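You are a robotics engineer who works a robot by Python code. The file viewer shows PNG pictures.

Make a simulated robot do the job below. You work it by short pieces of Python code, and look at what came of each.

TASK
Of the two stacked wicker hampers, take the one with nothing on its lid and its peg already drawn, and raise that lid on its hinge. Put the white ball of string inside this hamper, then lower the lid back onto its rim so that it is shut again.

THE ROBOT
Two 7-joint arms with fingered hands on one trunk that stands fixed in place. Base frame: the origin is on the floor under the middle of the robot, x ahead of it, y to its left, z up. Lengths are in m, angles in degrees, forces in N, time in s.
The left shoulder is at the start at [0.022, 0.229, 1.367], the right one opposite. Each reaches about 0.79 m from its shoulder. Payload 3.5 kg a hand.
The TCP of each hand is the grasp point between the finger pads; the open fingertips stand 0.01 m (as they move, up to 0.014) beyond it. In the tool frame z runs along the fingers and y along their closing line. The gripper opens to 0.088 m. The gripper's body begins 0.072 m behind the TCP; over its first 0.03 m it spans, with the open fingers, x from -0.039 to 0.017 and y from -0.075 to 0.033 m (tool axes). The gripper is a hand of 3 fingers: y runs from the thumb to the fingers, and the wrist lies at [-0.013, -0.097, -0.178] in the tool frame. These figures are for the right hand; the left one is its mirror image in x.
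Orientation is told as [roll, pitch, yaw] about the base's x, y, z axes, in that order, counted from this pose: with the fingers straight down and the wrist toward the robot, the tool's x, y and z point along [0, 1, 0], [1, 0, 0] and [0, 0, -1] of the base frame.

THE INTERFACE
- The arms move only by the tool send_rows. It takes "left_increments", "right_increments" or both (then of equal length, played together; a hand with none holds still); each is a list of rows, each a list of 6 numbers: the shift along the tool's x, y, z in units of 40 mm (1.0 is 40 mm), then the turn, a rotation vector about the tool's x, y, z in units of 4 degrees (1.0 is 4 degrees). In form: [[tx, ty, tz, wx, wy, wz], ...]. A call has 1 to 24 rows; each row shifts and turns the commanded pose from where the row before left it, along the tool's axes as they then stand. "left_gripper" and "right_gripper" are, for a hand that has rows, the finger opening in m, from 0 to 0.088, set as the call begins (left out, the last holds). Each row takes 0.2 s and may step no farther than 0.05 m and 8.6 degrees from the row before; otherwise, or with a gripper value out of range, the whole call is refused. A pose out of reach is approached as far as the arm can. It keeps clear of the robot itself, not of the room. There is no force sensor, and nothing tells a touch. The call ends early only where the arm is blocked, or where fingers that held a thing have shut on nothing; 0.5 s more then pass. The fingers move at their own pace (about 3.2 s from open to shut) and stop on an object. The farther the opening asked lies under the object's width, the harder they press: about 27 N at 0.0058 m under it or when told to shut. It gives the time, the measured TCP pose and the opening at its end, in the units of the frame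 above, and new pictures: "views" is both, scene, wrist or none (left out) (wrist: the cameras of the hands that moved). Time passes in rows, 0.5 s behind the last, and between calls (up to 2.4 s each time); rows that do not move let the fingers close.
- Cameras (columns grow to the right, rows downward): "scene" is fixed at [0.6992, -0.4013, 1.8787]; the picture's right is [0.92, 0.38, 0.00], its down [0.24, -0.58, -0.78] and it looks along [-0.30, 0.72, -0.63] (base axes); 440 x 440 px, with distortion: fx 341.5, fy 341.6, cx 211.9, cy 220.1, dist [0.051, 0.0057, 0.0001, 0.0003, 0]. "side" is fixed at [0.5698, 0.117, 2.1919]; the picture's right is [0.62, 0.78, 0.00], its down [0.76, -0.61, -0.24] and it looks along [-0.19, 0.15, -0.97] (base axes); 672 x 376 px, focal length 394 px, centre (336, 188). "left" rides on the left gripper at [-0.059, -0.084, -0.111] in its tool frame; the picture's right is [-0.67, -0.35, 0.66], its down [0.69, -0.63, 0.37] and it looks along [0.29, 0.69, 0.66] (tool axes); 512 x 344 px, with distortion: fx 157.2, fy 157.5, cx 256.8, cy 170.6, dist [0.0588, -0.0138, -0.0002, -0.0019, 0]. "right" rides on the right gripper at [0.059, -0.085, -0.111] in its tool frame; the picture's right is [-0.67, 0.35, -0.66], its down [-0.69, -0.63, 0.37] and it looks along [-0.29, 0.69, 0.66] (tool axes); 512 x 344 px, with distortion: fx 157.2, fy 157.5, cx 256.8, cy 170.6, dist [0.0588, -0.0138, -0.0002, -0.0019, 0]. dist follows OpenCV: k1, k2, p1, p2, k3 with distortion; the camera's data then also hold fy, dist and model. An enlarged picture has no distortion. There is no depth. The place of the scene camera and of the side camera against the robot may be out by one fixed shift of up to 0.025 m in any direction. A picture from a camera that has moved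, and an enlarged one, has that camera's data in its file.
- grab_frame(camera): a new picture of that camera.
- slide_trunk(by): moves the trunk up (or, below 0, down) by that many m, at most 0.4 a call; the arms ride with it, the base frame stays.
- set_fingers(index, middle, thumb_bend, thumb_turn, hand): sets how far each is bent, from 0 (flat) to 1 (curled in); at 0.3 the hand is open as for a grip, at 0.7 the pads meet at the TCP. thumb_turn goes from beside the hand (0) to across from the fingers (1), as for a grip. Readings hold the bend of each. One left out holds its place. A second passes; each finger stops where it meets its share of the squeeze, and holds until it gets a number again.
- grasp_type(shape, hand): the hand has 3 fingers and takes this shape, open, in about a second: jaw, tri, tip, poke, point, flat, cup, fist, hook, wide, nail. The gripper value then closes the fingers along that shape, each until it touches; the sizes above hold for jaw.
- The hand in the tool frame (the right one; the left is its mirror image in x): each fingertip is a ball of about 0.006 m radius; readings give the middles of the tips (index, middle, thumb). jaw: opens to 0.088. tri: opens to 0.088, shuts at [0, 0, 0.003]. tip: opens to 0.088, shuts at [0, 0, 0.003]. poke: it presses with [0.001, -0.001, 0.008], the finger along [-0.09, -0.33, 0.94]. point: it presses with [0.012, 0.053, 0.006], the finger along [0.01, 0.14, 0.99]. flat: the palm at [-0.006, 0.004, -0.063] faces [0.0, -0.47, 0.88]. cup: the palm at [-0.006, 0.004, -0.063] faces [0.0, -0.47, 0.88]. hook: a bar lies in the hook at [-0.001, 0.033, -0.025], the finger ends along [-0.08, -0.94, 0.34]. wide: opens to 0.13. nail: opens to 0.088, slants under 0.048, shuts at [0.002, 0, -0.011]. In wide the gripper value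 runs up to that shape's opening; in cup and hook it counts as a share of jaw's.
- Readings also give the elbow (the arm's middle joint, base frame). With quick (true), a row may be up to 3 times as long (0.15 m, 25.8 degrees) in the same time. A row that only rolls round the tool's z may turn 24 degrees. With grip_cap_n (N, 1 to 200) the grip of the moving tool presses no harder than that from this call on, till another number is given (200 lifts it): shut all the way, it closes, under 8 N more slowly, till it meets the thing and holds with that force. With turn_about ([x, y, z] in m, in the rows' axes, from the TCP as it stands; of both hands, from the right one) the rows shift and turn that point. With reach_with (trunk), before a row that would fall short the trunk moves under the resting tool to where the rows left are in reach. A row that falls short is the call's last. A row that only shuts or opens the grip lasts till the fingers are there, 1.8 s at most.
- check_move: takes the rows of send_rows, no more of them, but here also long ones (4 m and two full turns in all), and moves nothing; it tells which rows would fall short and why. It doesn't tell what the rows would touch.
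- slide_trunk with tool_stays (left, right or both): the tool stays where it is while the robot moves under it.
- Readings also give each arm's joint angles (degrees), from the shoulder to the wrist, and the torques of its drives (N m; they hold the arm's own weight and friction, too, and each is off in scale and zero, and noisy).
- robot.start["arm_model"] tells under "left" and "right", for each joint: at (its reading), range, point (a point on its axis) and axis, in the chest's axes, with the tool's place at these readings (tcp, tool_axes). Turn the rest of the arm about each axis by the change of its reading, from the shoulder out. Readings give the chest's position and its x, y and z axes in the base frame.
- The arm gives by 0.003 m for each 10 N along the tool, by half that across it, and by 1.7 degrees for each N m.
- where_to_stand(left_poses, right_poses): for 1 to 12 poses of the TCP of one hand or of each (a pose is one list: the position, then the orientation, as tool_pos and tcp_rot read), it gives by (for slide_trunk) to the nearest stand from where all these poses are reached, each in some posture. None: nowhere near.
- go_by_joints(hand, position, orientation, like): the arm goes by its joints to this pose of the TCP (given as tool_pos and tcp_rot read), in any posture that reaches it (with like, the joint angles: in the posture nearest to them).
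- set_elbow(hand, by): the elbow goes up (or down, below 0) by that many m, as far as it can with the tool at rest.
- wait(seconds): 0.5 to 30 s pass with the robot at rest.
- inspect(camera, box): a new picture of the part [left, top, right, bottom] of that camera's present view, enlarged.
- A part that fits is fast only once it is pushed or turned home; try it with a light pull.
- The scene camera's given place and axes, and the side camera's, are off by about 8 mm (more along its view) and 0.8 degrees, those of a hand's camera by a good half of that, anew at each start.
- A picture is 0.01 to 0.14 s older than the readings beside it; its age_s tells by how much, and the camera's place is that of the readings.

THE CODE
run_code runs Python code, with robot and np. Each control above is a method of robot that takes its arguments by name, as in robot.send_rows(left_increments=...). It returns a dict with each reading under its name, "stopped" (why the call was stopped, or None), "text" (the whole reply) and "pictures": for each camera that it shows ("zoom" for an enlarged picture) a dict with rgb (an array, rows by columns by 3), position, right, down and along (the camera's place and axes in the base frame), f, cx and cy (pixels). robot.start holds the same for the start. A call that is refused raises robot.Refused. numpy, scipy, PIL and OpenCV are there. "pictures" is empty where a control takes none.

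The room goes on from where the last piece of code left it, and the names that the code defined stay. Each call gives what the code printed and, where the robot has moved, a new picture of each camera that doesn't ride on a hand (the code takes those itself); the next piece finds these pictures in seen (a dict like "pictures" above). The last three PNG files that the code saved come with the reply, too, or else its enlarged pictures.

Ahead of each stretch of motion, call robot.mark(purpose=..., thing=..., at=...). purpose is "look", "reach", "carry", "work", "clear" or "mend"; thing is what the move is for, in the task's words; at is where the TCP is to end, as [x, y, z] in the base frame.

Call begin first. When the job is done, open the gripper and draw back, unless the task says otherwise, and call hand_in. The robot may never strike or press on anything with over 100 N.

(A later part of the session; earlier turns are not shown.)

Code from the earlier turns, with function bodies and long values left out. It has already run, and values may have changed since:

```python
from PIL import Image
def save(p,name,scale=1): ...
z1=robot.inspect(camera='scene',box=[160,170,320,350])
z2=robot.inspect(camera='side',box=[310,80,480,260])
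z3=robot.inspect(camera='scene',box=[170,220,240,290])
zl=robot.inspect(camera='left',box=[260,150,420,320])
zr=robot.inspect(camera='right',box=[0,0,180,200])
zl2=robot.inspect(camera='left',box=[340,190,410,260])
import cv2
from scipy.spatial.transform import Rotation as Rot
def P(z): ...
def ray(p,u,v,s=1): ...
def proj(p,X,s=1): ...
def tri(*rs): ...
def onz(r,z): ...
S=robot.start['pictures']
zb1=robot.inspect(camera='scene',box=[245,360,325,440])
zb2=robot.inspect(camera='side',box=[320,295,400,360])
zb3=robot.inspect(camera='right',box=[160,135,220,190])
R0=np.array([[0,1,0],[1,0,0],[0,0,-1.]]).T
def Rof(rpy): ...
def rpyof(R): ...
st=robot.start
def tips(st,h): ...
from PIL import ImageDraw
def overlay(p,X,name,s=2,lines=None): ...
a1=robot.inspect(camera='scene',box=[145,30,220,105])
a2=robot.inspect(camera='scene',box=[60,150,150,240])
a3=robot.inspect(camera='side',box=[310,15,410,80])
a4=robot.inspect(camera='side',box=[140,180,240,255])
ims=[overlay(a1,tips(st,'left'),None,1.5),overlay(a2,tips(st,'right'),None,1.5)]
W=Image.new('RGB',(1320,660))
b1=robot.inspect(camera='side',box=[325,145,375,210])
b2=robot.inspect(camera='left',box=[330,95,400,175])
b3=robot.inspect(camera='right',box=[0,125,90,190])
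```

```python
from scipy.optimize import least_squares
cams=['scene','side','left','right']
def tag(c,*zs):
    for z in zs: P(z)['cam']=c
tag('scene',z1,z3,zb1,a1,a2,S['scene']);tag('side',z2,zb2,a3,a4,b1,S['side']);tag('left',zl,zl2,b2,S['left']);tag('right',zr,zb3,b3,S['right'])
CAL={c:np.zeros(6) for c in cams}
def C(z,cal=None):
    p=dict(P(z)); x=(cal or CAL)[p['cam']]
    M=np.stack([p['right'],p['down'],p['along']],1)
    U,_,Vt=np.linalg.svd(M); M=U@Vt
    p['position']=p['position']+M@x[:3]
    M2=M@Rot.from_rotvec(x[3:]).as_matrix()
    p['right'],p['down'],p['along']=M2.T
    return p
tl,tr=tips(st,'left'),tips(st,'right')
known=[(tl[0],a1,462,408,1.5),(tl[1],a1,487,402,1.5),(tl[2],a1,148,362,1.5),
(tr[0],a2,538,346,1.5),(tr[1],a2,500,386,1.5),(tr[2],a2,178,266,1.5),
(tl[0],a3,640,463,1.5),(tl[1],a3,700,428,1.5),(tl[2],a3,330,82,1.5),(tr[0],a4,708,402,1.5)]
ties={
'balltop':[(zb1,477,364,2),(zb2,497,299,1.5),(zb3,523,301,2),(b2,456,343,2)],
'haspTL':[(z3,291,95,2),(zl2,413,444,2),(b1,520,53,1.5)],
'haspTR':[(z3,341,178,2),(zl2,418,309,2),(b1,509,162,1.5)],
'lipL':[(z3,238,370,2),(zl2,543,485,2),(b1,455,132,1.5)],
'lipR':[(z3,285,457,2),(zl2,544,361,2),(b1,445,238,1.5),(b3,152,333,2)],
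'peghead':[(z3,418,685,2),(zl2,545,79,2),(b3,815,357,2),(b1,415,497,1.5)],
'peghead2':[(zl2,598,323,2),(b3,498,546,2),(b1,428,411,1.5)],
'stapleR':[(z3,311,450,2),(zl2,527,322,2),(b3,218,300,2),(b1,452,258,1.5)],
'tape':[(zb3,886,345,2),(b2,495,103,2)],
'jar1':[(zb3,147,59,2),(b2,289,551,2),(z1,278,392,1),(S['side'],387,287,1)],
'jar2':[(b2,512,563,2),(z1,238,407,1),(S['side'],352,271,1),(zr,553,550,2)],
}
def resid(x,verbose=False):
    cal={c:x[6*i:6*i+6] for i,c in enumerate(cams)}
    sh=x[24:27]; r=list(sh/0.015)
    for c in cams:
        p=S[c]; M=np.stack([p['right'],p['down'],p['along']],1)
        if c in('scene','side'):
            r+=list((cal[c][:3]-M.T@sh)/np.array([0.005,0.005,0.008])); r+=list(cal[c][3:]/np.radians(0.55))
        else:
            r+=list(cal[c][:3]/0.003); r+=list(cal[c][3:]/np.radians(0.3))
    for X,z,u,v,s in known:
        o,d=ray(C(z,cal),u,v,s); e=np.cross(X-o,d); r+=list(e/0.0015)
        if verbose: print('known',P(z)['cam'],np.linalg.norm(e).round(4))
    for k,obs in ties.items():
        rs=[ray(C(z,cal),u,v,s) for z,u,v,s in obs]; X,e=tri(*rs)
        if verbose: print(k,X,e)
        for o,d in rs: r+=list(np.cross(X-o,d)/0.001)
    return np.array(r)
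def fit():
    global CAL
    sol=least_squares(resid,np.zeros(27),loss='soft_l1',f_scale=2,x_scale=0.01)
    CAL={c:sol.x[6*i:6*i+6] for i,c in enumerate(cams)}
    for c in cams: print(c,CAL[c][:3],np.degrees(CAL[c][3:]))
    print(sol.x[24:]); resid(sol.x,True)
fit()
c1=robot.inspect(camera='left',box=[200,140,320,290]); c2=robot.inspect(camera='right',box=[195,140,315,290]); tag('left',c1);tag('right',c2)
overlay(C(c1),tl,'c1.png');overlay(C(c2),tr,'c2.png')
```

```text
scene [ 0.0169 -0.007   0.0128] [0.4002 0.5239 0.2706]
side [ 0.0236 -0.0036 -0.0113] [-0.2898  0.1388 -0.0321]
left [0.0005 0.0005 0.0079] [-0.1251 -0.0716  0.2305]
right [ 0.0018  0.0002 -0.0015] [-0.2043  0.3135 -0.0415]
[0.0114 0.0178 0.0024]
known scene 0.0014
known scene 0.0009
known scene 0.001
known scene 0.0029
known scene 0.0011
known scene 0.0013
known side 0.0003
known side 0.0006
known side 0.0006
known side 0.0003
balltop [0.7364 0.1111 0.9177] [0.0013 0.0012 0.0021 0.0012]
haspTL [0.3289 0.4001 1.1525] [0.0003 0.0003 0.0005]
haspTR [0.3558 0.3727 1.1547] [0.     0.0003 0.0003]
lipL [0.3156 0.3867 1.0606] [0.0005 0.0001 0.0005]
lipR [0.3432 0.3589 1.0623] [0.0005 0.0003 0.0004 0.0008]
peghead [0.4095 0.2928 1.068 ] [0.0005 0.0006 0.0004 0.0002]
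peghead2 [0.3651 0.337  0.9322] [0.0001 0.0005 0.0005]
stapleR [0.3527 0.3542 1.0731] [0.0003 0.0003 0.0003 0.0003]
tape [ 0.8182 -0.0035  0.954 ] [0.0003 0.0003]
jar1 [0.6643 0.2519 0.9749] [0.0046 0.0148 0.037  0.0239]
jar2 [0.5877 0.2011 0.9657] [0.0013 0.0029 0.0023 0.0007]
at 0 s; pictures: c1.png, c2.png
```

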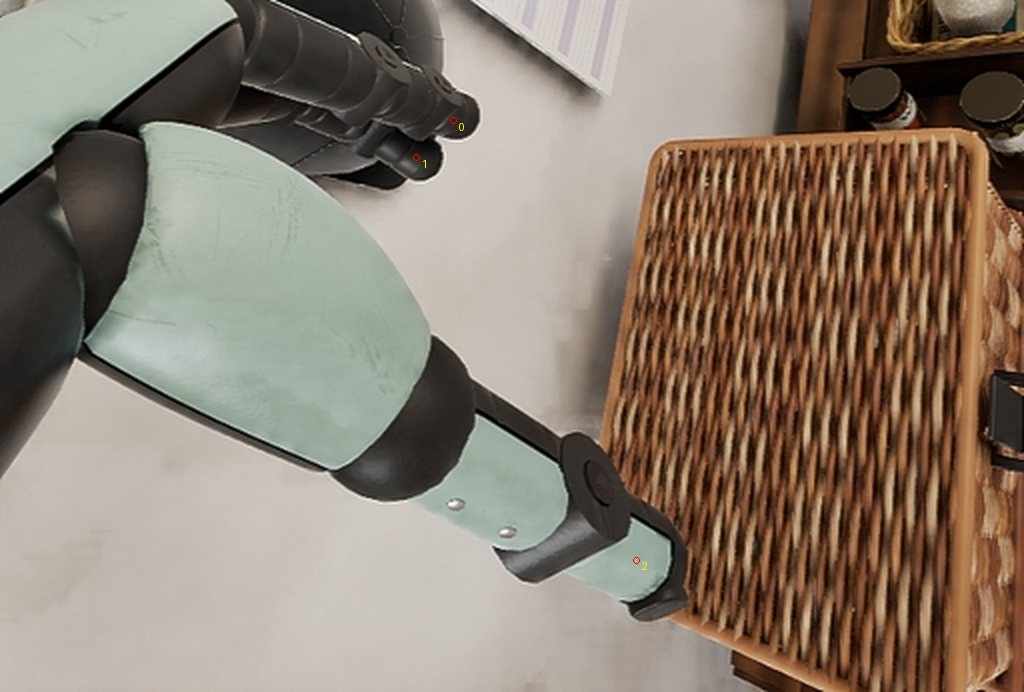

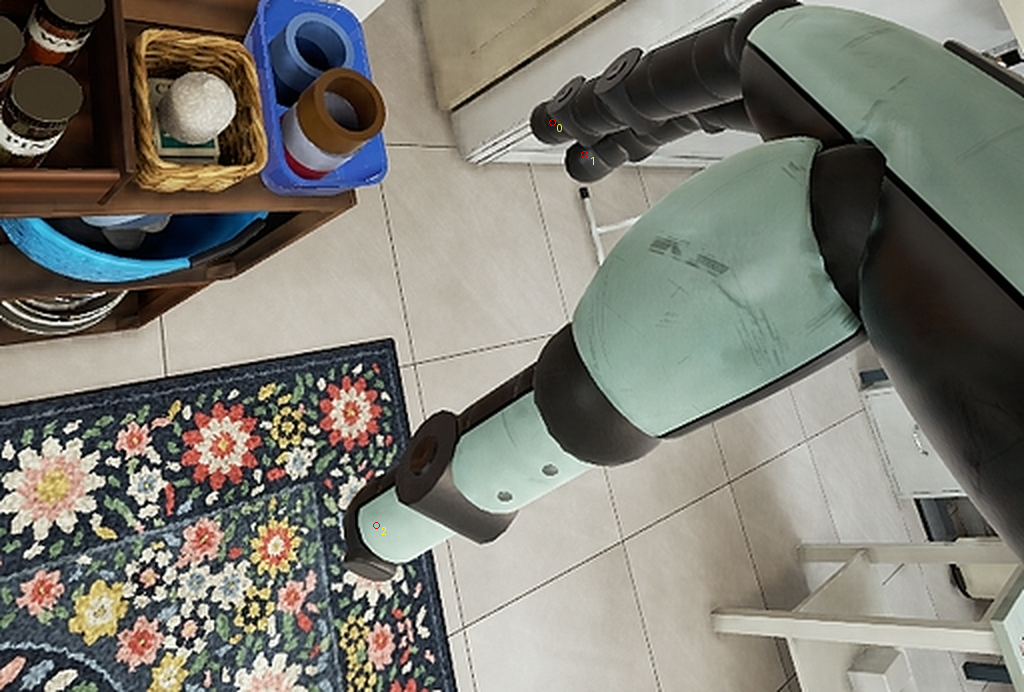

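```python
ties['jar1']=[(zb3,147,59,2),(b2,289,551,2),(z1,334,414,1),(S['side'],387,287,1)]
known+=[(tl[0],c1,458,116,2),(tl[1],c1,420,160,2),(tr[0],c2,551,124,2),(tr[1],c2,585,162,2)]
fit()
def T(*obs): return tri(*[ray(C(z),u,v,s) for z,u,v,s in obs])
print('FL',T((z1,71,70,1),(z2,265,32,1),(zl,588,626,2)))
print('BL',T((z1,238,33,1),(z2,466,53,1)))
print('BR',T((z1,377,183,1),(z2,454,332,1),(zl,313,82,2),(zr,450,210,2)))
print('FR',T((z1,181,250,1),(z2,236,307,1),(zl,614,72,2),(zr,448,480,2)))
d1=robot.inspect(camera='scene',box=[265,215,325,275]); d2=robot.inspect(camera='scene',box=[190,0,440,290]); d3=robot.inspect(camera='left',box=[100,0,330,200])
tag('scene',d1,d2);tag('left',d3)
save(P(d1),'d1.png',2);save(P(d2),'d2.png',2);save(P(d3),'d3.png',2)
```

```text
scene [ 0.0148 -0.0063  0.0145] [0.4429 0.6576 0.3597]
side [ 0.022  -0.0028 -0.0144] [-0.2558  0.299  -0.2079]
left [-0.      0.0005  0.0077] [-0.2133 -0.1766  0.2017]
right [ 0.0018 -0.0009 -0.0024] [-0.2808  0.3586  0.0147]
[0.0104 0.0164 0.0024]
known scene 0.0008
known scene 0.0014
known scene 0.0004
known scene 0.0027
known scene 0.0013
known scene 0.0013
known side 0.0007
known side 0.0003
known side 0.001
known side 0.001
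known left 0.0008
known left 0.0008
known right 0.0005
known right 0.001
balltop [0.7377 0.1124 0.9166] [0.001  0.0015 0.0009 0.0004]
haspTL [0.3292 0.4014 1.152 ] [0.0002 0.0003 0.0005]
haspTR [0.3561 0.374  1.1542] [0.0004 0.0002 0.0005]
lipL [0.3159 0.3881 1.0601] [0.0002 0.0001 0.0002]
lipR [0.3437 0.3602 1.0619] [0.0009 0.0005 0.0007 0.001 ]
peghead [0.4101 0.2941 1.0675] [0.0004 0.0003 0.0003 0.0005]
peghead2 [0.3661 0.3388 0.9299] [0.0001 0.0004 0.0003]
stapleR [0.3532 0.3555 1.0727] [0.0003 0.0002 0.0003 0.0005]
tape [ 0.8261 -0.0051  0.9452] [0.0003 0.0003]
jar1 [0.698  0.2616 0.9293] [0.0008 0.0012 0.0025 0.0037]
jar2 [0.5886 0.2023 0.9648] [0.0008 0.0012 0.0016 0.0008]
FL (array([0.2142, 0.5302, 1.1548]), array([0.0012, 0.0012, 0.0006]))
BL (array([0.4117, 0.7324, 1.1479]), array([0.0016, 0.0016]))
BR (array([0.6852, 0.4524, 1.1543]), array([0.0024, 0.0021, 0.0028, 0.0027]))
FR (array([0.4889, 0.2562, 1.1482]), array([0.0023, 0.0005, 0.0014, 0.0006]))
at 0 s; pictures: d1.png, d2.png, d3.png
```

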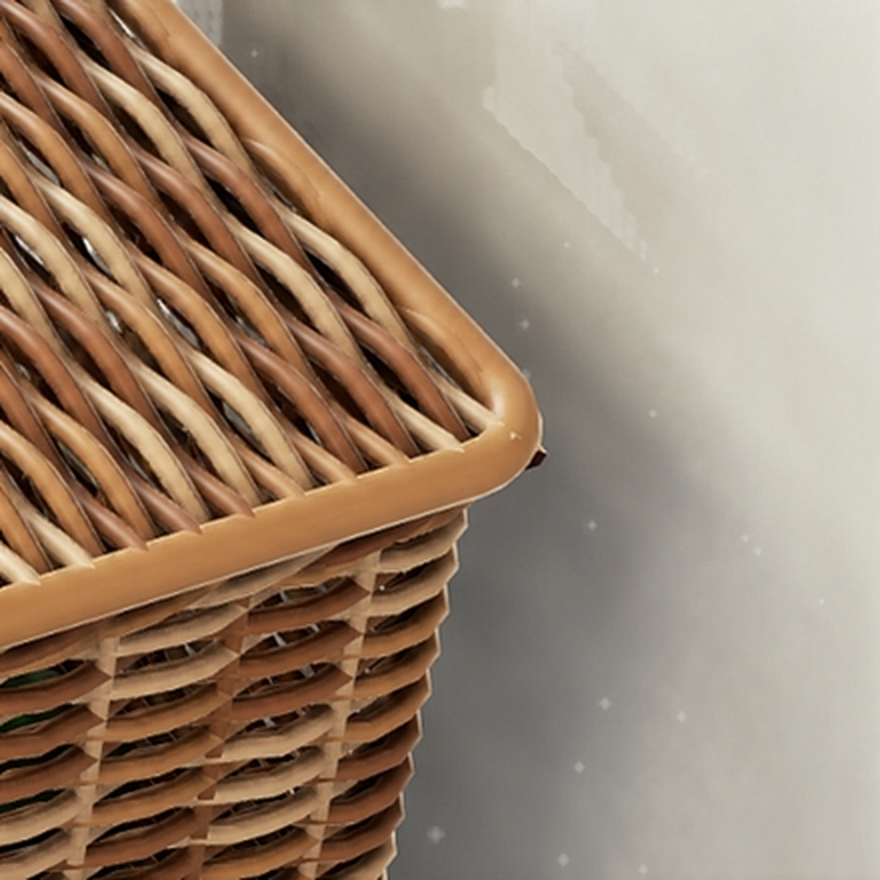

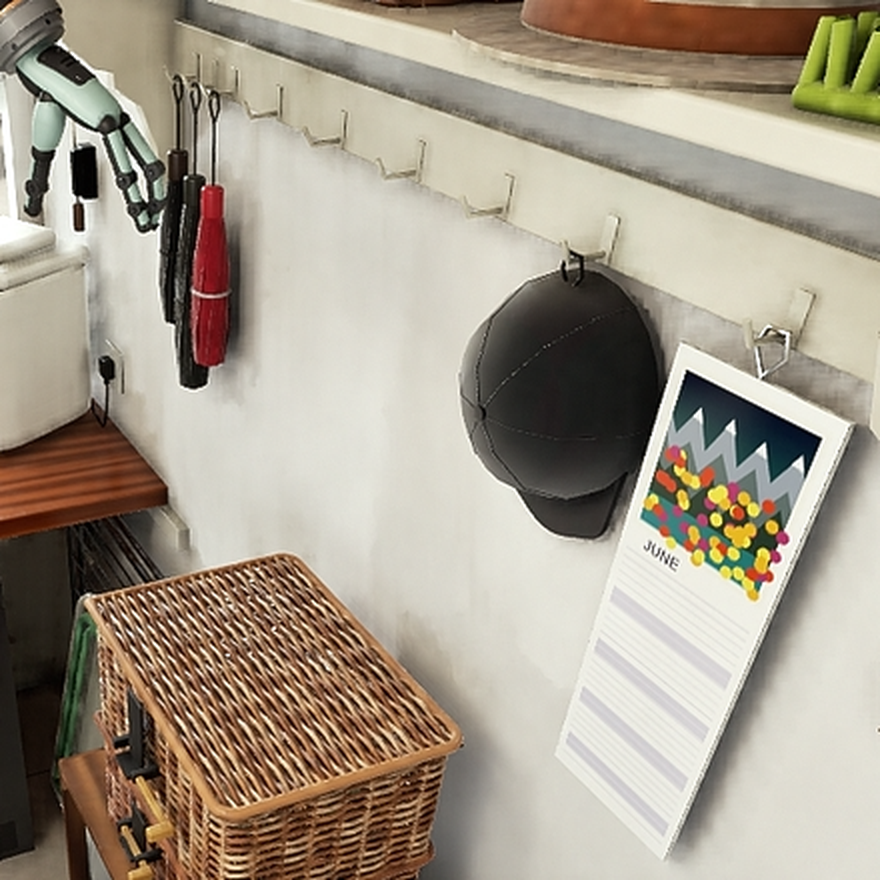

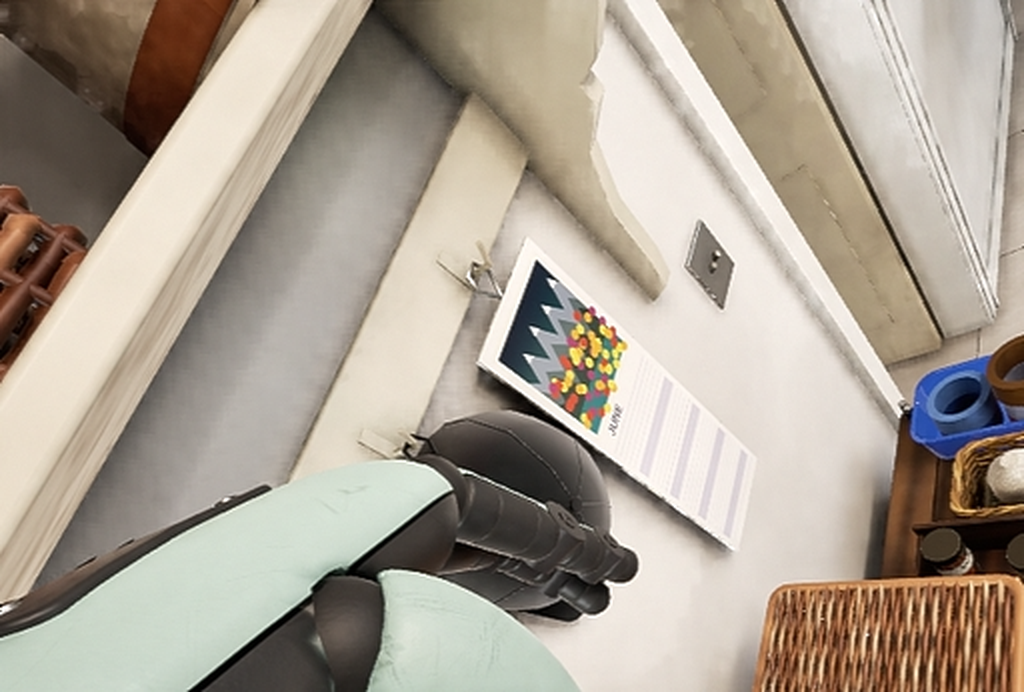

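```python
n=np.array([1,1,0])/2**.5; t=np.array([-1,1,0])/2**.5; ez=np.array([0,0,1.])
F=np.stack([n,t,ez],1)   # furniture frame: a (toward wall), b (left), z
def TF(name,*obs):
    X,e=T(*obs); print(name,'abz',X@F,e); return X@F
TF('cal TL',(d2,681,343,2),(d3,476,362,2));TF('cal TR',(d2,853,425,2),(d3,527,238,2))
TF('cal BL',(d2,556,752,2),(d3,732,549,2),(zr,515,181,2));TF('cal BR',(d2,663,858,2),(d3,757,459,2),(zr,667,250,2))
TF('cap hook',(d2,572,270,2),(d3,410,450,2));TF('cap button',(d2,482,412,2),(d3,605,503,2))
TF('switch',(d3,714,261,2),(zr,892,227,2))
def onplane(z,u,v,s,ax,val):
    o,d=ray(C(z),u,v,s); o=o@F; d=d@F; return o+d*(val-o[ax])/d[ax]
for a in (0.80,0.83,0.86): print('cap bottom',onplane(d2,580,538,2,0,a))
print('cap left',onplane(d2,459,380,2,0,0.80))
# shelf edge
for z in (1.7,1.75,1.8): print('shelf',z,onplane(S['side'],484,60,1,2,z),onplane(d2,600,95,2,2,z),onplane(d3,120,200,2,2,z))
for k in ('balltop','haspTL','haspTR','lipL','lipR','peghead','stapleR','tape','jar1','jar2'): TF(k,*ties[k])
bc=TF('ball c',(zb1,451,459,2),(zb2,490,286,1.5),(zb3,476,351,2),(b2,477,386,2))
print('ball dia',(588-391)/1.5/P(zb2)['f']*((F@bc-C(zb2)['position'])@C(zb2)['along']))
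TF('packet corner',(zb1,671,561,2),(zb2,615,380,1.5))
TF('packet corner2',(zb1,367,725,2),(zb2,364,361,1.5),(zb3,537,476,2))
TF('basket seam',(zb1,258,703,2),(zb2,256,371,1.5),(zb3,610,515,2))
for u,v in [(290,85),(725,125),(700,505),(245,450),(262,230),(730,280),(500,97),(480,485),(295,230),(690,280)]: print('rim',onplane(zb2,u,v,1.5,2,0.90))
print('hinge bit',onplane(d1,540,458,2,1,-0.155),onplane(d1,540,458,2,1,-0.14),onplane(d1,540,458,2,2,1.143))
```

```text
cal TL abz [ 0.8677 -0.2157  1.5762] [0.0011 0.0011]
cal TR abz [ 0.8677 -0.3654  1.575 ] [0.0007 0.0007]
cal BL abz [ 0.8695 -0.2145  1.1601] [0.0024 0.0047 0.0023]
cal BR abz [ 0.8667 -0.3618  1.1574] [0.0008 0.0011 0.0004]
cap hook abz [ 0.8527 -0.1041  1.6013] [0.0043 0.0043]
cap button abz [ 0.7746 -0.112   1.4814] [0.0122 0.0122]
switch abz [ 0.8771 -0.584   1.3203] [0.002 0.002]
cap bottom [ 0.8    -0.2346  1.4334]
cap bottom [ 0.83   -0.2064  1.4102]
cap bottom [ 0.86   -0.1782  1.387 ]
cap left [ 0.8    -0.0524  1.4926]
shelf 1.7 [0.6867 0.0184 1.7   ] [ 0.9332 -0.0035  1.7   ] [0.1588 0.2138 1.7   ]
shelf 1.75 [ 0.669  -0.0149  1.75  ] [ 0.7318 -0.223   1.75  ] [0.4913 0.0383 1.75  ]
shelf 1.8 [ 0.6513 -0.0481  1.8   ] [ 0.5304 -0.4426  1.8   ] [ 0.8237 -0.1373  1.8   ]
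balltop abz [ 0.6011 -0.4422  0.9166] [0.001  0.0015 0.0009 0.0004]
haspTL abz [0.5167 0.0511 1.152 ] [0.0002 0.0003 0.0005]
haspTR abz [0.5163 0.0127 1.1542] [0.0004 0.0002 0.0005]
lipL abz [0.4978 0.0511 1.0601] [0.0002 0.0001 0.0002]
lipR abz [0.4977 0.0117 1.0619] [0.0009 0.0005 0.0007 0.001 ]
peghead abz [ 0.4979 -0.082   1.0675] [0.0004 0.0003 0.0003 0.0005]
stapleR abz [0.5012 0.0016 1.0727] [0.0003 0.0002 0.0003 0.0005]
tape abz [ 0.5806 -0.5877  0.9452] [0.0003 0.0003]
jar1 abz [ 0.6785 -0.3086  0.9293] [0.0008 0.0012 0.0025 0.0037]
jar2 abz [ 0.5593 -0.2731  0.9648] [0.0008 0.0012 0.0016 0.0008]
ball c abz [ 0.6015 -0.4426  0.8643] [0.0011 0.0021 0.0008 0.0008]
ball dia 0.07327152551620258
packet corner abz [ 0.6546 -0.4752  0.8276] [0.0014 0.0014]
packet corner2 abz [ 0.5598 -0.4781  0.8277] [0.0013 0.002  0.001 ]
basket seam abz [ 0.5194 -0.4798  0.8879] [0.0009 0.001  0.0009]
rim [ 0.5202 -0.3798  0.9   ]
rim [ 0.68   -0.3757  0.9   ]
rim [ 0.682  -0.5062  0.9   ]
rim [ 0.5185 -0.5062  0.9   ]
rim [ 0.5159 -0.4312  0.9   ]
rim [ 0.6863 -0.4291  0.9   ]
rim [ 0.5972 -0.3753  0.9   ]
rim [ 0.6033 -0.5084  0.9   ]
rim [ 0.5278 -0.4298  0.9   ]
rim [ 0.6719 -0.4307  0.9   ]
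hinge bit [ 0.8025 -0.155   1.1405] [ 0.8165 -0.14    1.1226] [ 0.8006 -0.1571  1.143 ]
at 0 s; pictures: none, as the robot has not moved
```

```python
def Rtool(zdir,ydir):
    z=np.array(zdir,float);z/=np.linalg.norm(z);y=np.array(ydir,float);y-=z*(y@z);y/=np.linalg.norm(y)
    return np.stack([np.cross(y,z),y,z],1)
def pose(p,R): return [float(round(v,4)) for v in list(p)+list(rpyof(R))]
ball=F@np.array([0.6015,-0.4426,0.868])
for h in ('right','left'):
  for yaw in (0,25,45):
    for pit in (0,-15,-30,-45):
        r=robot.where_to_stand(**{h+'_poses':[pose(ball,Rof([0,pit,yaw]))]})
        print(h,yaw,pit,r['text'].replace('\n',' | '))
H=np.array([0.80,0.032,1.143])
def lidpt(p0,th):
    c,s=np.cos(np.radians(th)),np.sin(np.radians(th)); d=np.array(p0)-H
    return H+np.array([c*d[0]+s*d[2],d[1],-s*d[0]+c*d[2]])
for p0 in (-90,-75):
    ps=[pose(F@lidpt([0.503,0.032,1.058],th),Rof([0,p0+th+1e-2,45])) for th in (0,20,40,60,75)]
    print(ps,robot.where_to_stand(left_poses=ps)['text'],robot.where_to_stand(right_poses=ps)['text'])
```

```text
right 0 0 by: None
right 0 -15 by: -0.4
right 0 -30 by: -0.4
right 0 -45 by: -0.4
right 25 0 by: None
right 25 -15 by: -0.4
right 25 -30 by: -0.4
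right 25 -45 by: -0.4
right 45 0 by: None
right 45 -15 by: -0.4
right 45 -30 by: -0.4
right 45 -45 by: -0.4
left 0 0 by: -0.4
left 0 -15 by: -0.4
left 0 -30 by: -0.3
left 0 -45 by: -0.3
left 25 0 by: -0.4
left 25 -15 by: -0.4
left 25 -30 by: -0.3
left 25 -45 by: -0.3
left 45 0 by: -0.4
left 45 -15 by: -0.4
left 45 -30 by: -0.3
left 45 -45 by: -0.3
[[0.333, 0.3783, 1.058, 0.0, -89.99, 45.0], [0.3252, 0.3704, 1.1647, 0.0, -69.99, 45.0], [0.3435, 0.3888, 1.2688, 0.0, -49.99, 45.0], [0.386, 0.4313, 1.3577, 0.0, -29.99, 45.0], [0.4306, 0.4759, 1.4079, 0.0, -14.99, 45.0]] by: None by: None
[[0.333, 0.3783, 1.058, -0.0, -74.99, 45.0], [0.3252, 0.3704, 1.1647, -0.0, -54.99, 45.0], [0.3435, 0.3888, 1.2688, -0.0, -34.99, 45.0], [0.386, 0.4313, 1.3577, 0.0, -14.99, 45.0], [0.4306, 0.4759, 1.4079, 0.0, 0.01, 45.0]] by: None by: None
at 0 s; pictures: scene, side
```

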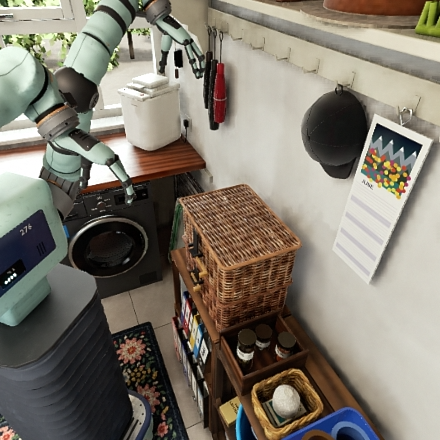

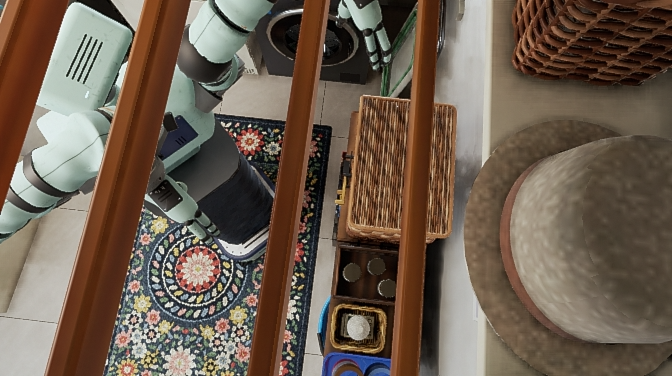

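```python
AM=robot.start['arm_model']
def chest_of(s): 
    A=np.array(s['chest axes']).T; U,_,Vt=np.linalg.svd(A); return np.array(s['chest position']),U@Vt
def rodr(a,th):
    K=np.array([[0,-a[2],a[1]],[a[2],0,-a[0]],[-a[1],a[0],0]]); return np.eye(3)+np.sin(th)*K+(1-np.cos(th))*K@K
MD={h:dict(at=np.array(AM[h]['at']),pt=np.array(AM[h]['point']),ax=np.array([np.array(a)/np.linalg.norm(a) for a in AM[h]['axis']]),rng=np.array(AM[h]['range']),tcp=np.array(AM[h]['tcp']),R=np.array(AM[h]['tool_axes']).T) for h in AM}
def fk(h,q,ch):
    m=MD[h]; R=ch[1].copy(); p=ch[0].copy(); pts=[];axs=[]
    for i in range(7):
        pts.append(p+R@m['pt'][i]); axs.append(R@m['ax'][i])
        Ri=rodr(m['ax'][i],np.radians(q[i]-m['at'][i]))
        p=p+R@(m['pt'][i]-Ri@m['pt'][i]); R=R@Ri
    return p+R@m['tcp'],R@m['R'],np.array(pts),np.array(axs)
def ik(h,p,R,q0,ch,it=80,marg=2):
    q=np.array(q0,float); lo,hi=MD[h]['rng'].T
    for k in range(it):
        pp,RR,pts,axs=fk(h,q,ch)
        e=np.r_[p-pp,0.2*Rot.from_matrix(R@RR.T).as_rotvec()]
        if np.linalg.norm(e)<3e-4: break
        J=np.r_[np.cross(axs,pp-pts).T,0.2*axs.T]
        dq=J.T@np.linalg.solve(J@J.T+1e-4*np.eye(6),e)
        bad=((q<=lo+marg)&(dq<0))|((q>=hi-marg)&(dq>0))
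        if bad.any():
            J[:,bad]=0; dq=J.T@np.linalg.solve(J@J.T+1e-4*np.eye(6),e)
        dq=np.degrees(dq); dq*=min(1,20/(np.abs(dq).max()+1e-9))
        q=np.clip(q+dq,lo+marg,hi-marg)
    return q,np.linalg.norm(e)
ch0=chest_of(st)
for h in AM:
    p,R,pts,axs=fk(h,st[h+'_joint angles'],ch0); print(h,p,rpyof(R));print(pts)
for th in (0,20,40,60,75):
    print(th,[robot.where_to_stand(left_poses=[pose(F@lidpt([0.503,0.032,1.058],th),Rof([0,p0+th+1e-2,45]))])['text'] for p0 in (-90,-75,-60,-45,-30)])
rng=np.random.default_rng(0)
def sols(h,p,R,ch,N=30):
    out=[]; lo,hi=MD[h]['rng'].T
    for i in range(N):
        q,e=ik(h,p,R,rng.uniform(lo,hi),ch)
        if e<1e-3: out.append(q)
    return out
for p0 in (-90,-60):
  print(p0)
  for q in sols('left',F@np.array([0.503,0.032,1.058]),Rof([0,p0,45]),ch0): print(q.round(0),fk('left',q,ch0)[2][3])
```

```text
left [0.3067 0.403  1.6293] [ 0.031  -0.1073  0.0035]
[[0.0119 0.1725 1.3319]
 [0.0217 0.2288 1.3676]
 [0.0657 0.2097 1.4442]
 [0.1663 0.1927 1.6308]
 [0.1895 0.2538 1.7011]
 [0.2095 0.4156 1.807 ]
 [0.2426 0.4155 1.7631]]
right [0.3404 0.024  1.527 ] [ 0.0522  0.0161 -0.047 ]
[[ 0.0118 -0.1735  1.332 ]
 [ 0.0236 -0.2302  1.3664]
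 [ 0.0716 -0.2468  1.4411]
 [ 0.1867 -0.2573  1.6197]
 [ 0.2151 -0.1764  1.6629]
 [ 0.2435  0.0112  1.7048]
 [ 0.2766  0.0112  1.6609]]
0 ['by: 0.0', 'by: 0.0', 'by: 0.0', 'by: 0.0', 'by: 0.0']
20 ['by: 0.0', 'by: -0.4', 'by: -0.4', 'by: -0.3', 'by: 0.0']
40 ['by: -0.3', 'by: -0.2', 'by: 0.0', 'by: 0.0', 'by: 0.0']
60 ['by: 0.0', 'by: 0.0', 'by: 0.0', 'by: 0.0', 'by: 0.0']
75 ['by: 0.0', 'by: 0.0', 'by: 0.0', 'by: 0.0', 'by: None']
-90
[ -12.   33.  -33.  101.  -72. -110.  148.] [-0.0318  0.3914  1.0737]
[-20.  15. -14. 101.  29.  85. -83.] [-0.0712  0.308   1.0486]
[ -11.   35.  -35.  101.  -70. -112.  148.] [-0.0272  0.397   1.0764]
[ -10.   36.  -36.  101.   37.  115. -107.] [-0.0229  0.4018  1.0788]
[-19.  16. -15. 101. -99. -87. 146.] [-0.0697  0.3144  1.0498]
[-18. -20.  19. 101. -10.  61. -39.] [-0.0473  0.1428  1.0513]
[-18. -20.  19. 101. -10.  61. -39.] [-0.0474  0.1434  1.0511]
[  -5.   42.  -46.  101.  -53. -128.  155.] [0.006  0.4277 1.0949]
[ -20.   11.  -11.  100. -107.  -81.  148.] [-0.0749  0.2884  1.0456]
-60
[  -2.   54.  -50.  126.  -17. -130.  146.] [0.0206 0.4709 1.1369]
[ -27.  -20.    6.  125. -102.  -25.   99.] [-0.0851  0.1356  1.0639]
[ -27.  -19.    5.  125. -101.  -26.   99.] [-0.0868  0.14    1.0628]
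[  11.   61.  -65.  127.    8. -154.  170.] [0.0707 0.4877 1.168 ]
[  11.   61.  -65.  126.    8. -154.  170.] [0.0707 0.4877 1.168 ]
[-28. -18.   5. 125. -99. -27.  98.] [-0.0888  0.1452  1.0616]
[   7.   59.  -61.  126.    0. -147.  163.] [0.0579 0.4848 1.1601]
[-26.  12. -12. 125. -69. -64. 103.] [-0.1025  0.2904  1.0551]
[-27. -20.   6. 125.  66.  25. -94.] [-0.0856  0.137   1.0635]
[  11.   61.  -65.  126.    8. -154.  170.] [0.0708 0.4877 1.168 ]
[  11.   61.  -65.  126.    8. -154.  170.] [0.0708 0.4877 1.168 ]
[ -11.   45.  -37.  126.   73.  111. -123.] [-0.0259  0.4384  1.1068]
at 0 s; pictures: scene, side
```

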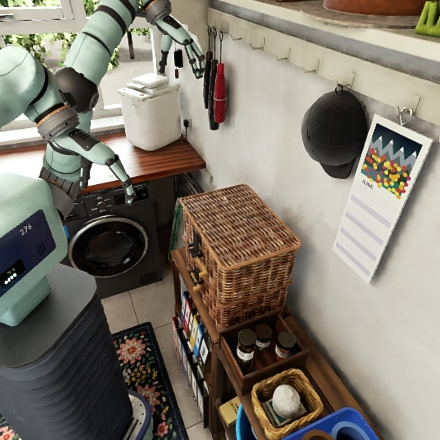

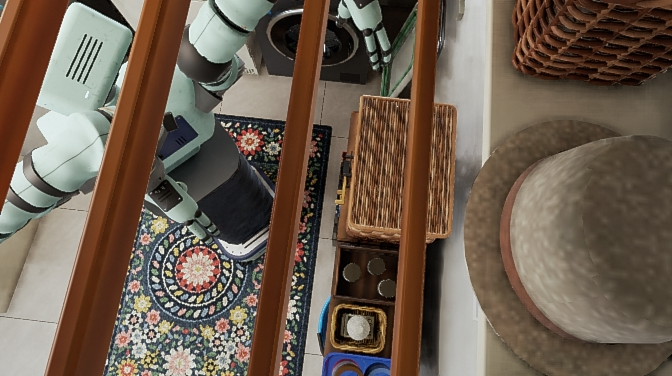

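```python
import time
for q4 in (2,10,20,30,60,90,120,135,144):
    q=np.array(st['left_joint angles']);q[3]=q4; pts=fk('left',q,ch0)[2]; print(q4,np.linalg.norm(pts[5]-pts[1]).round(4),end='; ')
print()
t0=time.time()
for a,b in ((0.60,-0.09),(0.60,0.0),(0.66,-0.09)):
  for z in (1.06,1.12,1.22):
    print(a,b,z,[robot.where_to_stand(right_poses=[pose(F@np.array([a,b,z]),Rof([0,p,50]))])['text'] for p in (0,-10,-20,-30,-45)])
print(time.time()-t0)
r=robot.where_to_stand(right_poses=[pose(ball,Rof([0,-20,25]))]);print(r)
```

```text
2 0.5879; 10 0.5898; 20 0.5881; 30 0.5819; 60 0.5373; 90 0.456; 120 0.3438; 135 0.2783; 144 0.2368; 
0.6 -0.09 1.06 ['by: None', 'by: None', 'by: None', 'by: None', 'by: -0.2']
0.6 -0.09 1.12 ['by: None', 'by: None', 'by: None', 'by: None', 'by: -0.2']
0.6 -0.09 1.22 ['by: None', 'by: None', 'by: None', 'by: None', 'by: None']
0.6 0.0 1.06 ['by: None', 'by: None', 'by: None', 'by: None', 'by: None']
0.6 0.0 1.12 ['by: None', 'by: None', 'by: None', 'by: None', 'by: None']
0.6 0.0 1.22 ['by: None', 'by: None', 'by: None', 'by: None', 'by: None']
0.66 -0.09 1.06 ['by: None', 'by: None', 'by: None', 'by: None', 'by: None']
0.66 -0.09 1.12 ['by: None', 'by: None', 'by: None', 'by: None', 'by: None']
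0.66 -0.09 1.22 ['by: None', 'by: None', 'by: None', 'by: None', 'by: None']
8.941763401031494
{'stopped': None, 'text': 'by: -0.4', 'by': -0.4, 'pictures': {}}
at 0 s; pictures: scene, side
```

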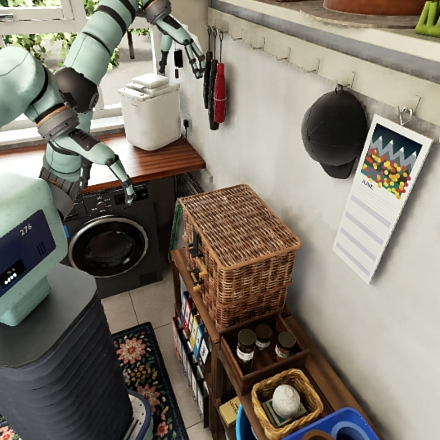

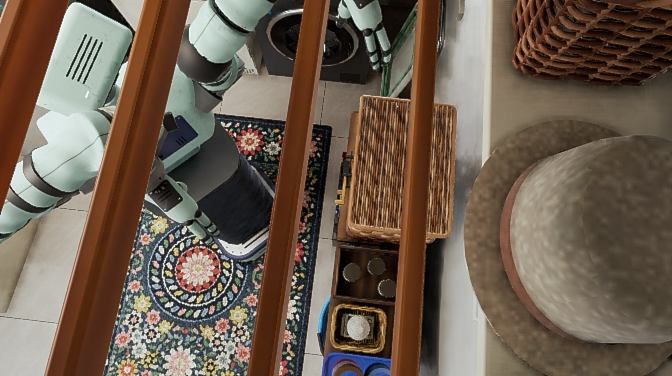

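```python
def Ry(d): return Rot.from_euler('y',d,degrees=True).as_matrix()
def Rz(d): return Rot.from_euler('z',d,degrees=True).as_matrix()
def Rx(d): return Rot.from_euler('x',d,degrees=True).as_matrix()
G0=np.array([0.502,0.0315,1.058])
def gripR(th,psi,dp):
    # psi: yaw about the lid normal; dp: lean about the tool's x (the line of the two fingertips), >0 = pointing down
    return F@Ry(th)@Rz(psi)@Ry(dp)@Rtool([1,0,0],[0,0,1])
def lidpose(th,psi,dp,G=None): return F@lidpt(G0 if G is None else G,th),gripR(th,psi,dp)
WR=np.array([0.013,-0.097,-0.178])
def chz(dz): return (ch0[0]+[0,0,dz],ch0[1])
shL=fk('left',st['left_joint angles'],ch0)[2][1]
for dz in (0,0.05,-0.1):
 for psi in (15,20,25,30,35):
  for dp0,dp1 in ((0,0),(0,-15),(-10,-10),(-15,-15),(-5,-20)):
    ds=[]
    for th in range(0,101,5):
        p,R=lidpose(th,psi,dp0+(dp1-dp0)*min(1,th/45)); ds.append(np.linalg.norm(p+R@WR-shL-[0,0,dz]))
    print(dz,psi,dp0,dp1,np.round([ds[0],min(ds),ds[-1]],3),5*np.argmin(ds))
```

```text
0 15 0 0 [0.458 0.215 0.611] 40
0 15 0 -15 [0.458 0.217 0.558] 45
0 15 -10 -10 [0.489 0.216 0.576] 45
0 15 -15 -15 [0.504 0.217 0.558] 45
0 15 -5 -20 [0.474 0.219 0.541] 50
0 20 0 0 [0.464 0.228 0.613] 40
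0 20 0 -15 [0.464 0.228 0.56 ] 45
0 20 -10 -10 [0.494 0.227 0.577] 45
0 20 -15 -15 [0.509 0.228 0.56 ] 45
0 20 -5 -20 [0.479 0.228 0.542] 50
0 25 0 0 [0.471 0.242 0.614] 40
0 25 0 -15 [0.471 0.239 0.561] 45
0 25 -10 -10 [0.5   0.239 0.579] 45
0 25 -15 -15 [0.514 0.239 0.561] 45
0 25 -5 -20 [0.486 0.238 0.543] 50
0 30 0 0 [0.479 0.256 0.615] 40
0 30 0 -15 [0.479 0.25  0.562] 45
0 30 -10 -10 [0.506 0.251 0.58 ] 45
0 30 -15 -15 [0.519 0.25  0.562] 45
0 30 -5 -20 [0.493 0.248 0.544] 50
0 35 0 0 [0.487 0.272 0.615] 40
0 35 0 -15 [0.487 0.262 0.562] 50
0 35 -10 -10 [0.513 0.264 0.58 ] 45
0 35 -15 -15 [0.526 0.262 0.562] 50
0 35 -5 -20 [0.5   0.258 0.545] 50
0.05 15 0 0 [0.503 0.228 0.59 ] 45
0.05 15 0 -15 [0.503 0.231 0.538] 50
0.05 15 -10 -10 [0.534 0.23  0.555] 50
0.05 15 -15 -15 [0.549 0.231 0.538] 50
0.05 15 -5 -20 [0.519 0.235 0.52 ] 55
0.05 20 0 0 [0.509 0.241 0.592] 45
0.05 20 0 -15 [0.509 0.241 0.54 ] 50
0.05 20 -10 -10 [0.539 0.241 0.557] 50
0.05 20 -15 -15 [0.553 0.241 0.54 ] 50
0.05 20 -5 -20 [0.524 0.243 0.522] 55
0.05 25 0 0 [0.515 0.254 0.594] 45
0.05 25 0 -15 [0.515 0.252 0.541] 50
0.05 25 -10 -10 [0.544 0.252 0.559] 50
0.05 25 -15 -15 [0.558 0.252 0.541] 50
0.05 25 -5 -20 [0.53  0.252 0.524] 55
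0.05 30 0 0 [0.522 0.269 0.595] 45
0.05 30 0 -15 [0.522 0.263 0.542] 50
0.05 30 -10 -10 [0.55  0.265 0.56 ] 50
0.05 30 -15 -15 [0.563 0.263 0.542] 50
0.05 30 -5 -20 [0.536 0.262 0.525] 55
0.05 35 0 0 [0.53  0.283 0.596] 45
0.05 35 0 -15 [0.53  0.275 0.543] 50
0.05 35 -10 -10 [0.556 0.277 0.561] 50
0.05 35 -15 -15 [0.569 0.275 0.543] 50
0.05 35 -5 -20 [0.543 0.272 0.526] 55
-0.1 15 0 0 [0.372 0.197 0.662] 30
-0.1 15 0 -15 [0.372 0.197 0.61 ] 35
-0.1 15 -10 -10 [0.402 0.197 0.627] 35
-0.1 15 -15 -15 [0.417 0.198 0.61 ] 40
-0.1 15 -5 -20 [0.387 0.198 0.592] 40
-0.1 20 0 0 [0.38  0.211 0.663] 30
-0.1 20 0 -15 [0.38  0.209 0.611] 35
-0.1 20 -10 -10 [0.409 0.209 0.628] 35
-0.1 20 -15 -15 [0.423 0.208 0.611] 40
-0.1 20 -5 -20 [0.394 0.208 0.593] 40
-0.1 25 0 0 [0.388 0.225 0.663] 35
-0.1 25 0 -15 [0.388 0.221 0.611] 40
-0.1 25 -10 -10 [0.416 0.221 0.629] 35
-0.1 25 -15 -15 [0.429 0.22  0.611] 40
-0.1 25 -5 -20 [0.402 0.218 0.594] 40
-0.1 30 0 0 [0.398 0.24  0.663] 35
-0.1 30 0 -15 [0.398 0.233 0.611] 40
-0.1 30 -10 -10 [0.423 0.234 0.629] 35
-0.1 30 -15 -15 [0.436 0.231 0.611] 40
-0.1 30 -5 -20 [0.411 0.23  0.594] 40
-0.1 35 0 0 [0.407 0.255 0.662] 35
-0.1 35 0 -15 [0.407 0.245 0.611] 40
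-0.1 35 -10 -10 [0.432 0.248 0.628] 35
-0.1 35 -15 -15 [0.443 0.243 0.611] 40
-0.1 35 -5 -20 [0.42  0.241 0.593] 40
at 0 s; pictures: none, as the robot has not moved
```

```python
def track(h,poses,q0,ch,qpref=None,w=0.0):
    qs=[];q=np.array(q0,float);es=[]
    for p,R in poses:
        if qpref is not None: q=q+w*(qpref-q)
        q,e=ik(h,p,R,q,ch); qs.append(q);es.append(e)
    return np.array(qs),np.array(es)
for dz in (0,0.05):
    ch=chz(dz); print('dz',dz)
    ss=sols('left',*lidpose(45,32,-12),ch,60)
    ss=sorted(ss,key=lambda q:(q[5]>0,q[1]))
    last=None
    for q in ss:
        if last is not None and np.abs(q-last).max()<15: continue
        last=q
        qa,ea=track('left',[lidpose(th,32,-12) for th in range(45,-1,-5)],q,ch)
        qb,eb=track('left',[lidpose(th,32,-12) for th in range(45,101,5)],q,ch)
        print(qa[-1].round(0),q.round(0),qb[-1].round(0),ea.max().round(3),eb.max().round(3),(fk('left',q,ch)[2][3]@F).round(2))
```

```text
dz 0
[  -4.   -6.    5.   79. -112. -110.  149.] [ 17. -21.   8. 140. -64. -64.  15.] [ 100.   29.   59.   42.  -49. -103.    9.] 0.0 0.0 [0.17 0.01 1.07]
[  -4.   -1.   -1.   79. -104. -114.  147.] [ 16.  -7.   1. 140. -55. -82.  24.] [  97.   31.   50.   42.  -37. -109.   12.] 0.0 0.0 [0.23 0.06 1.05]
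[  -3.    4.   -8.   79.  -95. -120.  146.] [ 17.   5.  -4. 140. -45. -98.  33.] [  95.   34.   40.   42.  -24. -114.   17.] 0.0 0.0 [0.27 0.09 1.05]
[  -2.   10.  -16.   79.  -83. -128.  146.] [  18.   18.   -9.  140.  -33. -115.   46.] [  92.   38.   28.   41.   -6. -121.   23.] 0.0 0.0 [0.32 0.13 1.07]
[   1.   19.  -27.   79.  -63. -143.  151.] [  21.   33.  -16.  141.  -11. -140.   67.] [  89.   46.    7.   41.   21. -128.   35.] 0.0 0.0 [0.38 0.17 1.1 ]
[   4.   24.  -35.   79.  -45. -156.  160.] [  24.   41.  -21.  141.    8. -159.   87.] [  90.   51.   -9.   41.   40. -131.   43.] 0.0 0.0 [0.41 0.18 1.13]
[  7.  33. -47.  95.   1. 162. 170.] [ 17. -20.   7. 140.  81.  66. 160.] [ 99.  29.  57.  42.  68. 105. 123.] 0.071 0.0 [0.18 0.01 1.07]
[  7.  33. -47.  95.   1. 162. 170.] [ 23.  39. -20. 141.  52. 155. 130.] [ 89.  45.   8.  41. 109. 128. 123.] 0.071 0.0 [0.4  0.18 1.13]
dz 0.05
[   2.   -8.   12.   63. -108. -122.  165.] [  7. -21.   5. 137. -70. -60.  28.] [  91.   23.   58.   54.  -44. -103.    5.] 0.0 0.0 [0.14 0.05 1.1 ]
[   1.   -2.    2.   63.  -97. -127.  163.] [  7.  -0.  -4. 137. -55. -87.  40.] [  86.   28.   45.   54.  -26. -112.   12.] 0.0 0.0 [0.22 0.11 1.09]
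[   1.    2.   -5.   63.  -88. -132.  163.] [   8.   13.  -10.  137.  -43. -104.   50.] [  83.   32.   35.   54.  -11. -120.   19.] 0.0 0.0 [0.27 0.15 1.09]
[   4.   13.  -24.   63.  -55. -152.  170.] [  16.   39.  -24.  138.   -4. -149.   87.] [  78.   48.    1.   53.   37. -135.   44.] 0.0 0.0 [0.38 0.21 1.16]
[  6.  30. -48.  89.   2. 162. 170.] [  7.  -4.  -3. 137.  75.  83. 170.] [ 88.  27.  48.  54.  78. 110. 119.] 0.098 0.0 [0.21 0.1  1.09]
[  6.  30. -48.  89.   2. 162. 170.] [ 18.  43. -26. 138.  47. 160. 138.] [ 78.  46.   7.  54. 111. 134. 122.] 0.098 0.0 [0.39 0.21 1.17]
at 0 s; pictures: none, as the robot has not moved
```

```python
BOX={'hampers':([0.526,-0.168,0.87],[0.81,0.228,1.157]),'hasps':([0.484,-0.09,0.91],[0.53,0.068,1.08]),'plate':([0.514,0.012,1.055],[0.52,0.052,1.154]),
'case':([0.45,-0.2,0],[0.88,0.30,0.88]),'shelf':([0.66,-0.5,1.72],[0.88,1.2,2.0]),'wall':([0.877,-2,0],[1.2,2,2.5]),'table':([0.48,-0.66,0],[0.8,-0.2,0.82]),
'crate':([0.5,-0.36,0.8],[0.76,-0.2,0.91]),'jar':([0.53,-0.305,0.8],[0.59,-0.24,0.966]),'tape':([0.535,-0.635,0.8],[0.63,-0.54,0.947]),'cap':([0.76,-0.23,1.38],[0.88,-0.03,1.61])}
def spheres(q,ch):
    p,R,pts,_=fk('left',q,ch)
    S_=[(pts[1]+(pts[3]-pts[1])*u,0.06) for u in (0.5,1)]+[(pts[3]+(pts[5]-pts[3])*u,0.05) for u in (0.25,0.5,0.75,1)]
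    S_+=[(p+R@np.array(v),r) for v,r in (((0.013,-0.064,-0.134),0.04),((0,-0.01,-0.085),0.035),((0,0.05,0),0.013),((0,-0.05,0),0.01),((0,0.045,-0.035),0.02),((0,-0.047,-0.04),0.015),((-0.062,-0.09,-0.118),0.03))]
    return S_
def clear(q,ch,skip=()):
    best=(9,None)
    for i,(c,r) in enumerate(spheres(q,ch)):
        c=c@F
        for k,(lo,hi) in BOX.items():
            if k in skip: continue
            d=np.linalg.norm(np.maximum(0,np.maximum(np.array(lo)-c,c-np.array(hi))))-r
            if d<best[0]: best=(round(float(d),3),k,i)
    return best
q0=np.array(st['left_joint angles'])
pg,Rg=lidpose(0,32,-12)
qg,_=ik('left',pg,Rg,[-4,2,-4,79,-100,-116,147],ch0)
for name,(p,R) in {'pre':(pg-0.06*F@Rz(32)@[1,0,0]+[0,0,0.01],gripR(0,32,-2)),'pre2':(F@np.array([0.45,-0.01,1.14]),gripR(15,34,-8))}.items():
    q1,e=ik('left',p,R,qg+[0,6,0,0,0,0,0],ch0); print(name,q1.round(0),e)
    p0=fk('left',q0,ch0)[0]
    for u in np.linspace(0,1,11):
        q=q0+(q1-q0)*u; pp,RR,pts,_=fk('left',q,ch0); d=p-p0; s=np.clip((pp-p0)@d/(d@d),0,1)
        print(round(u,1),(pp@F).round(3),(pts[5]@F).round(3),np.linalg.norm(pp-p0-s*d).round(3),clear(q,ch0))
```

```text
pre [  -9.   -6.  -13.   89.  -99. -113.  135.] 8.02617159972942e-06
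0.0 [0.502 0.068 1.629] [0.442 0.146 1.807] 0.0 (0.118, 'shelf', 10)
0.1 [0.515 0.178 1.592] [0.48  0.091 1.772] 0.115 (0.111, 'shelf', 7)
0.2 [0.489 0.223 1.659] [0.514 0.033 1.724] 0.159 (0.096, 'shelf', 5)
0.3 [0.489 0.147 1.75 ] [ 0.543 -0.027  1.659] 0.144 (0.082, 'shelf', 5)
0.4 [ 0.545 -0.014  1.765] [ 0.565 -0.081  1.575] 0.164 (0.063, 'shelf', 10)
0.5 [ 0.633 -0.168  1.661] [ 0.574 -0.125  1.472] 0.272 (0.02, 'shelf', 8)
0.6 [ 0.704 -0.24   1.474] [ 0.564 -0.152  1.356] 0.361 (0.016, 'cap', 8)
0.7 [ 0.721 -0.217  1.28 ] [ 0.532 -0.159  1.236] 0.349 (0.016, 'hampers', 4)
0.8 [ 0.677 -0.138  1.141] [ 0.475 -0.147  1.123] 0.264 (-0.04, 'hampers', 6)
0.9 [ 0.581 -0.055  1.076] [ 0.395 -0.119  1.03 ] 0.141 (-0.026, 'hasps', 7)
1.0 [ 0.451 -0.     1.068] [ 0.297 -0.082  0.965] 0.0 (0.021, 'hasps', 9)
pre2 [ -9.  -4. -19. 109. -98. -98. 102.] 1.270724303006336e-05
0.0 [0.502 0.068 1.629] [0.442 0.146 1.807] 0.0 (0.118, 'shelf', 10)
0.1 [0.51  0.183 1.586] [0.477 0.102 1.769] 0.12 (0.118, 'shelf', 7)
0.2 [0.469 0.236 1.644] [0.504 0.053 1.724] 0.172 (0.106, 'shelf', 5)
0.3 [0.447 0.174 1.735] [ 0.525 -0.     1.666] 0.159 (0.096, 'shelf', 5)
0.4 [0.48  0.028 1.769] [ 0.538 -0.053  1.592] 0.147 (0.114, 'shelf', 6)
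0.5 [ 0.553 -0.125  1.703] [ 0.541 -0.099  1.502] 0.213 (0.084, 'shelf', 10)
0.6 [ 0.624 -0.216  1.557] [ 0.528 -0.131  1.4  ] 0.3 (0.092, 'hampers', 2)
0.7 [ 0.656 -0.224  1.388] [ 0.495 -0.145  1.293] 0.31 (0.066, 'hampers', 4)
0.8 [ 0.633 -0.17   1.25 ] [ 0.441 -0.14   1.194] 0.246 (0.028, 'hampers', 6)
0.9 [ 0.56  -0.089  1.167] [ 0.367 -0.12   1.113] 0.136 (-0.01, 'hampers', 9)
1.0 [ 0.45 -0.01  1.14] [ 0.282 -0.09   1.06 ] 0.0 (0.033, 'hasps', 9)
at 0 s; pictures: none, as the robot has not moved
```

```python
def simj(q0,q1,ch,N=21,show=False):
    p0=fk('left',q0,ch)[0]; p=fk('left',q1,ch)[0]; dev=0; cl=(9,); zmin=9; L=0; last=p0
    for u in np.linspace(0,1,N):
        q=q0+(q1-q0)*u; pp,RR,pts,_=fk('left',q,ch); d=p-p0; s=np.clip((pp-p0)@d/(d@d),0,1)
        dev=max(dev,np.linalg.norm(pp-p0-s*d)); c=clear(q,ch); cl=min(cl,c); zmin=min(zmin,pp[2]); L+=np.linalg.norm(pp-last); last=pp
        if show: print((pp@F).round(3),c)
    return round(dev,3),cl,round(min(p0[2],p[2])-zmin,3),round(L,3)
for pos,th,psi in (([0.50,0.02,1.38],60,40),([0.50,0.0,1.42],70,35),([0.48,0.0,1.35],55,35),([0.47,0.0,1.30],45,35),([0.46,0.0,1.25],35,35),([0.50,0.02,1.5],80,35)):
    p=F@np.array(pos); R=gripR(th,psi,-12)
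    for j2 in (0,15):
        q1,e=ik('left',p,R,[35,j2,10,130,-45,-85,20],ch0); print(pos,th,q1.round(0),round(e,4),simj(q0,q1,ch0))
```

```text
[0.5, 0.02, 1.38] 60 [  46.   -8.    5.  137.  -50. -108.    1.] 0.0 (np.float64(0.24), (0.105, 'shelf', 8), np.float64(0.0), np.float64(1.127))
[0.5, 0.02, 1.38] 60 [  46.   -5.    3.  137.  -47. -112.    3.] 0.0001 (np.float64(0.247), (0.103, 'shelf', 8), np.float64(0.0), np.float64(1.146))
[0.5, 0.0, 1.42] 70 [  65.  -11.   15.  128.  -47. -118.   -3.] 0.0 (np.float64(0.254), (0.076, 'shelf', 8), np.float64(0.0), np.float64(1.122))
[0.5, 0.0, 1.42] 70 [  64.   -8.   13.  128.  -43. -122.   -0.] 0.0 (np.float64(0.259), (0.075, 'shelf', 8), np.float64(-0.0), np.float64(1.138))
[0.48, 0.0, 1.35] 55 [  36.  -12.   -4.  139.  -56. -103.   10.] 0.0 (np.float64(0.227), (0.118, 'shelf', 10), np.float64(-0.0), np.float64(1.158))
[0.48, 0.0, 1.35] 55 [  36.   -9.   -6.  139.  -52. -108.   13.] 0.0 (np.float64(0.235), (0.118, 'shelf', 10), np.float64(0.0), np.float64(1.179))
[0.47, 0.0, 1.3] 45 [ 16. -10. -14. 139. -67. -91.  28.] 0.0 (np.float64(0.208), (0.117, 'hasps', 1), np.float64(0.0), np.float64(1.202))
[0.47, 0.0, 1.3] 45 [ 17.  -6. -16. 140. -63. -98.  30.] 0.0 (np.float64(0.218), (0.106, 'hasps', 1), np.float64(0.0), np.float64(1.229))
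[0.46, 0.0, 1.25] 35 [ -0.  -7. -20. 134. -82. -84.  51.] 0.0 (np.float64(0.236), (0.077, 'hampers', 9), np.float64(0.0), np.float64(1.266))
[0.46, 0.0, 1.25] 35 [  1.  -3. -21. 134. -78. -90.  52.] 0.0 (np.float64(0.234), (0.079, 'hampers', 9), np.float64(0.0), np.float64(1.29))
[0.5, 0.02, 1.5] 80 [  87.   -4.   26.  115.  -45. -128.   -9.] 0.0 (np.float64(0.291), (0.053, 'shelf', 8), np.float64(0.0), np.float64(1.104))
[0.5, 0.02, 1.5] 80 [  87.   -3.   25.  115.  -42. -132.   -7.] 0.0 (np.float64(0.295), (0.053, 'shelf', 8), np.float64(0.0), np.float64(1.116))
at 0 s; pictures: none, as the robot has not moved
```

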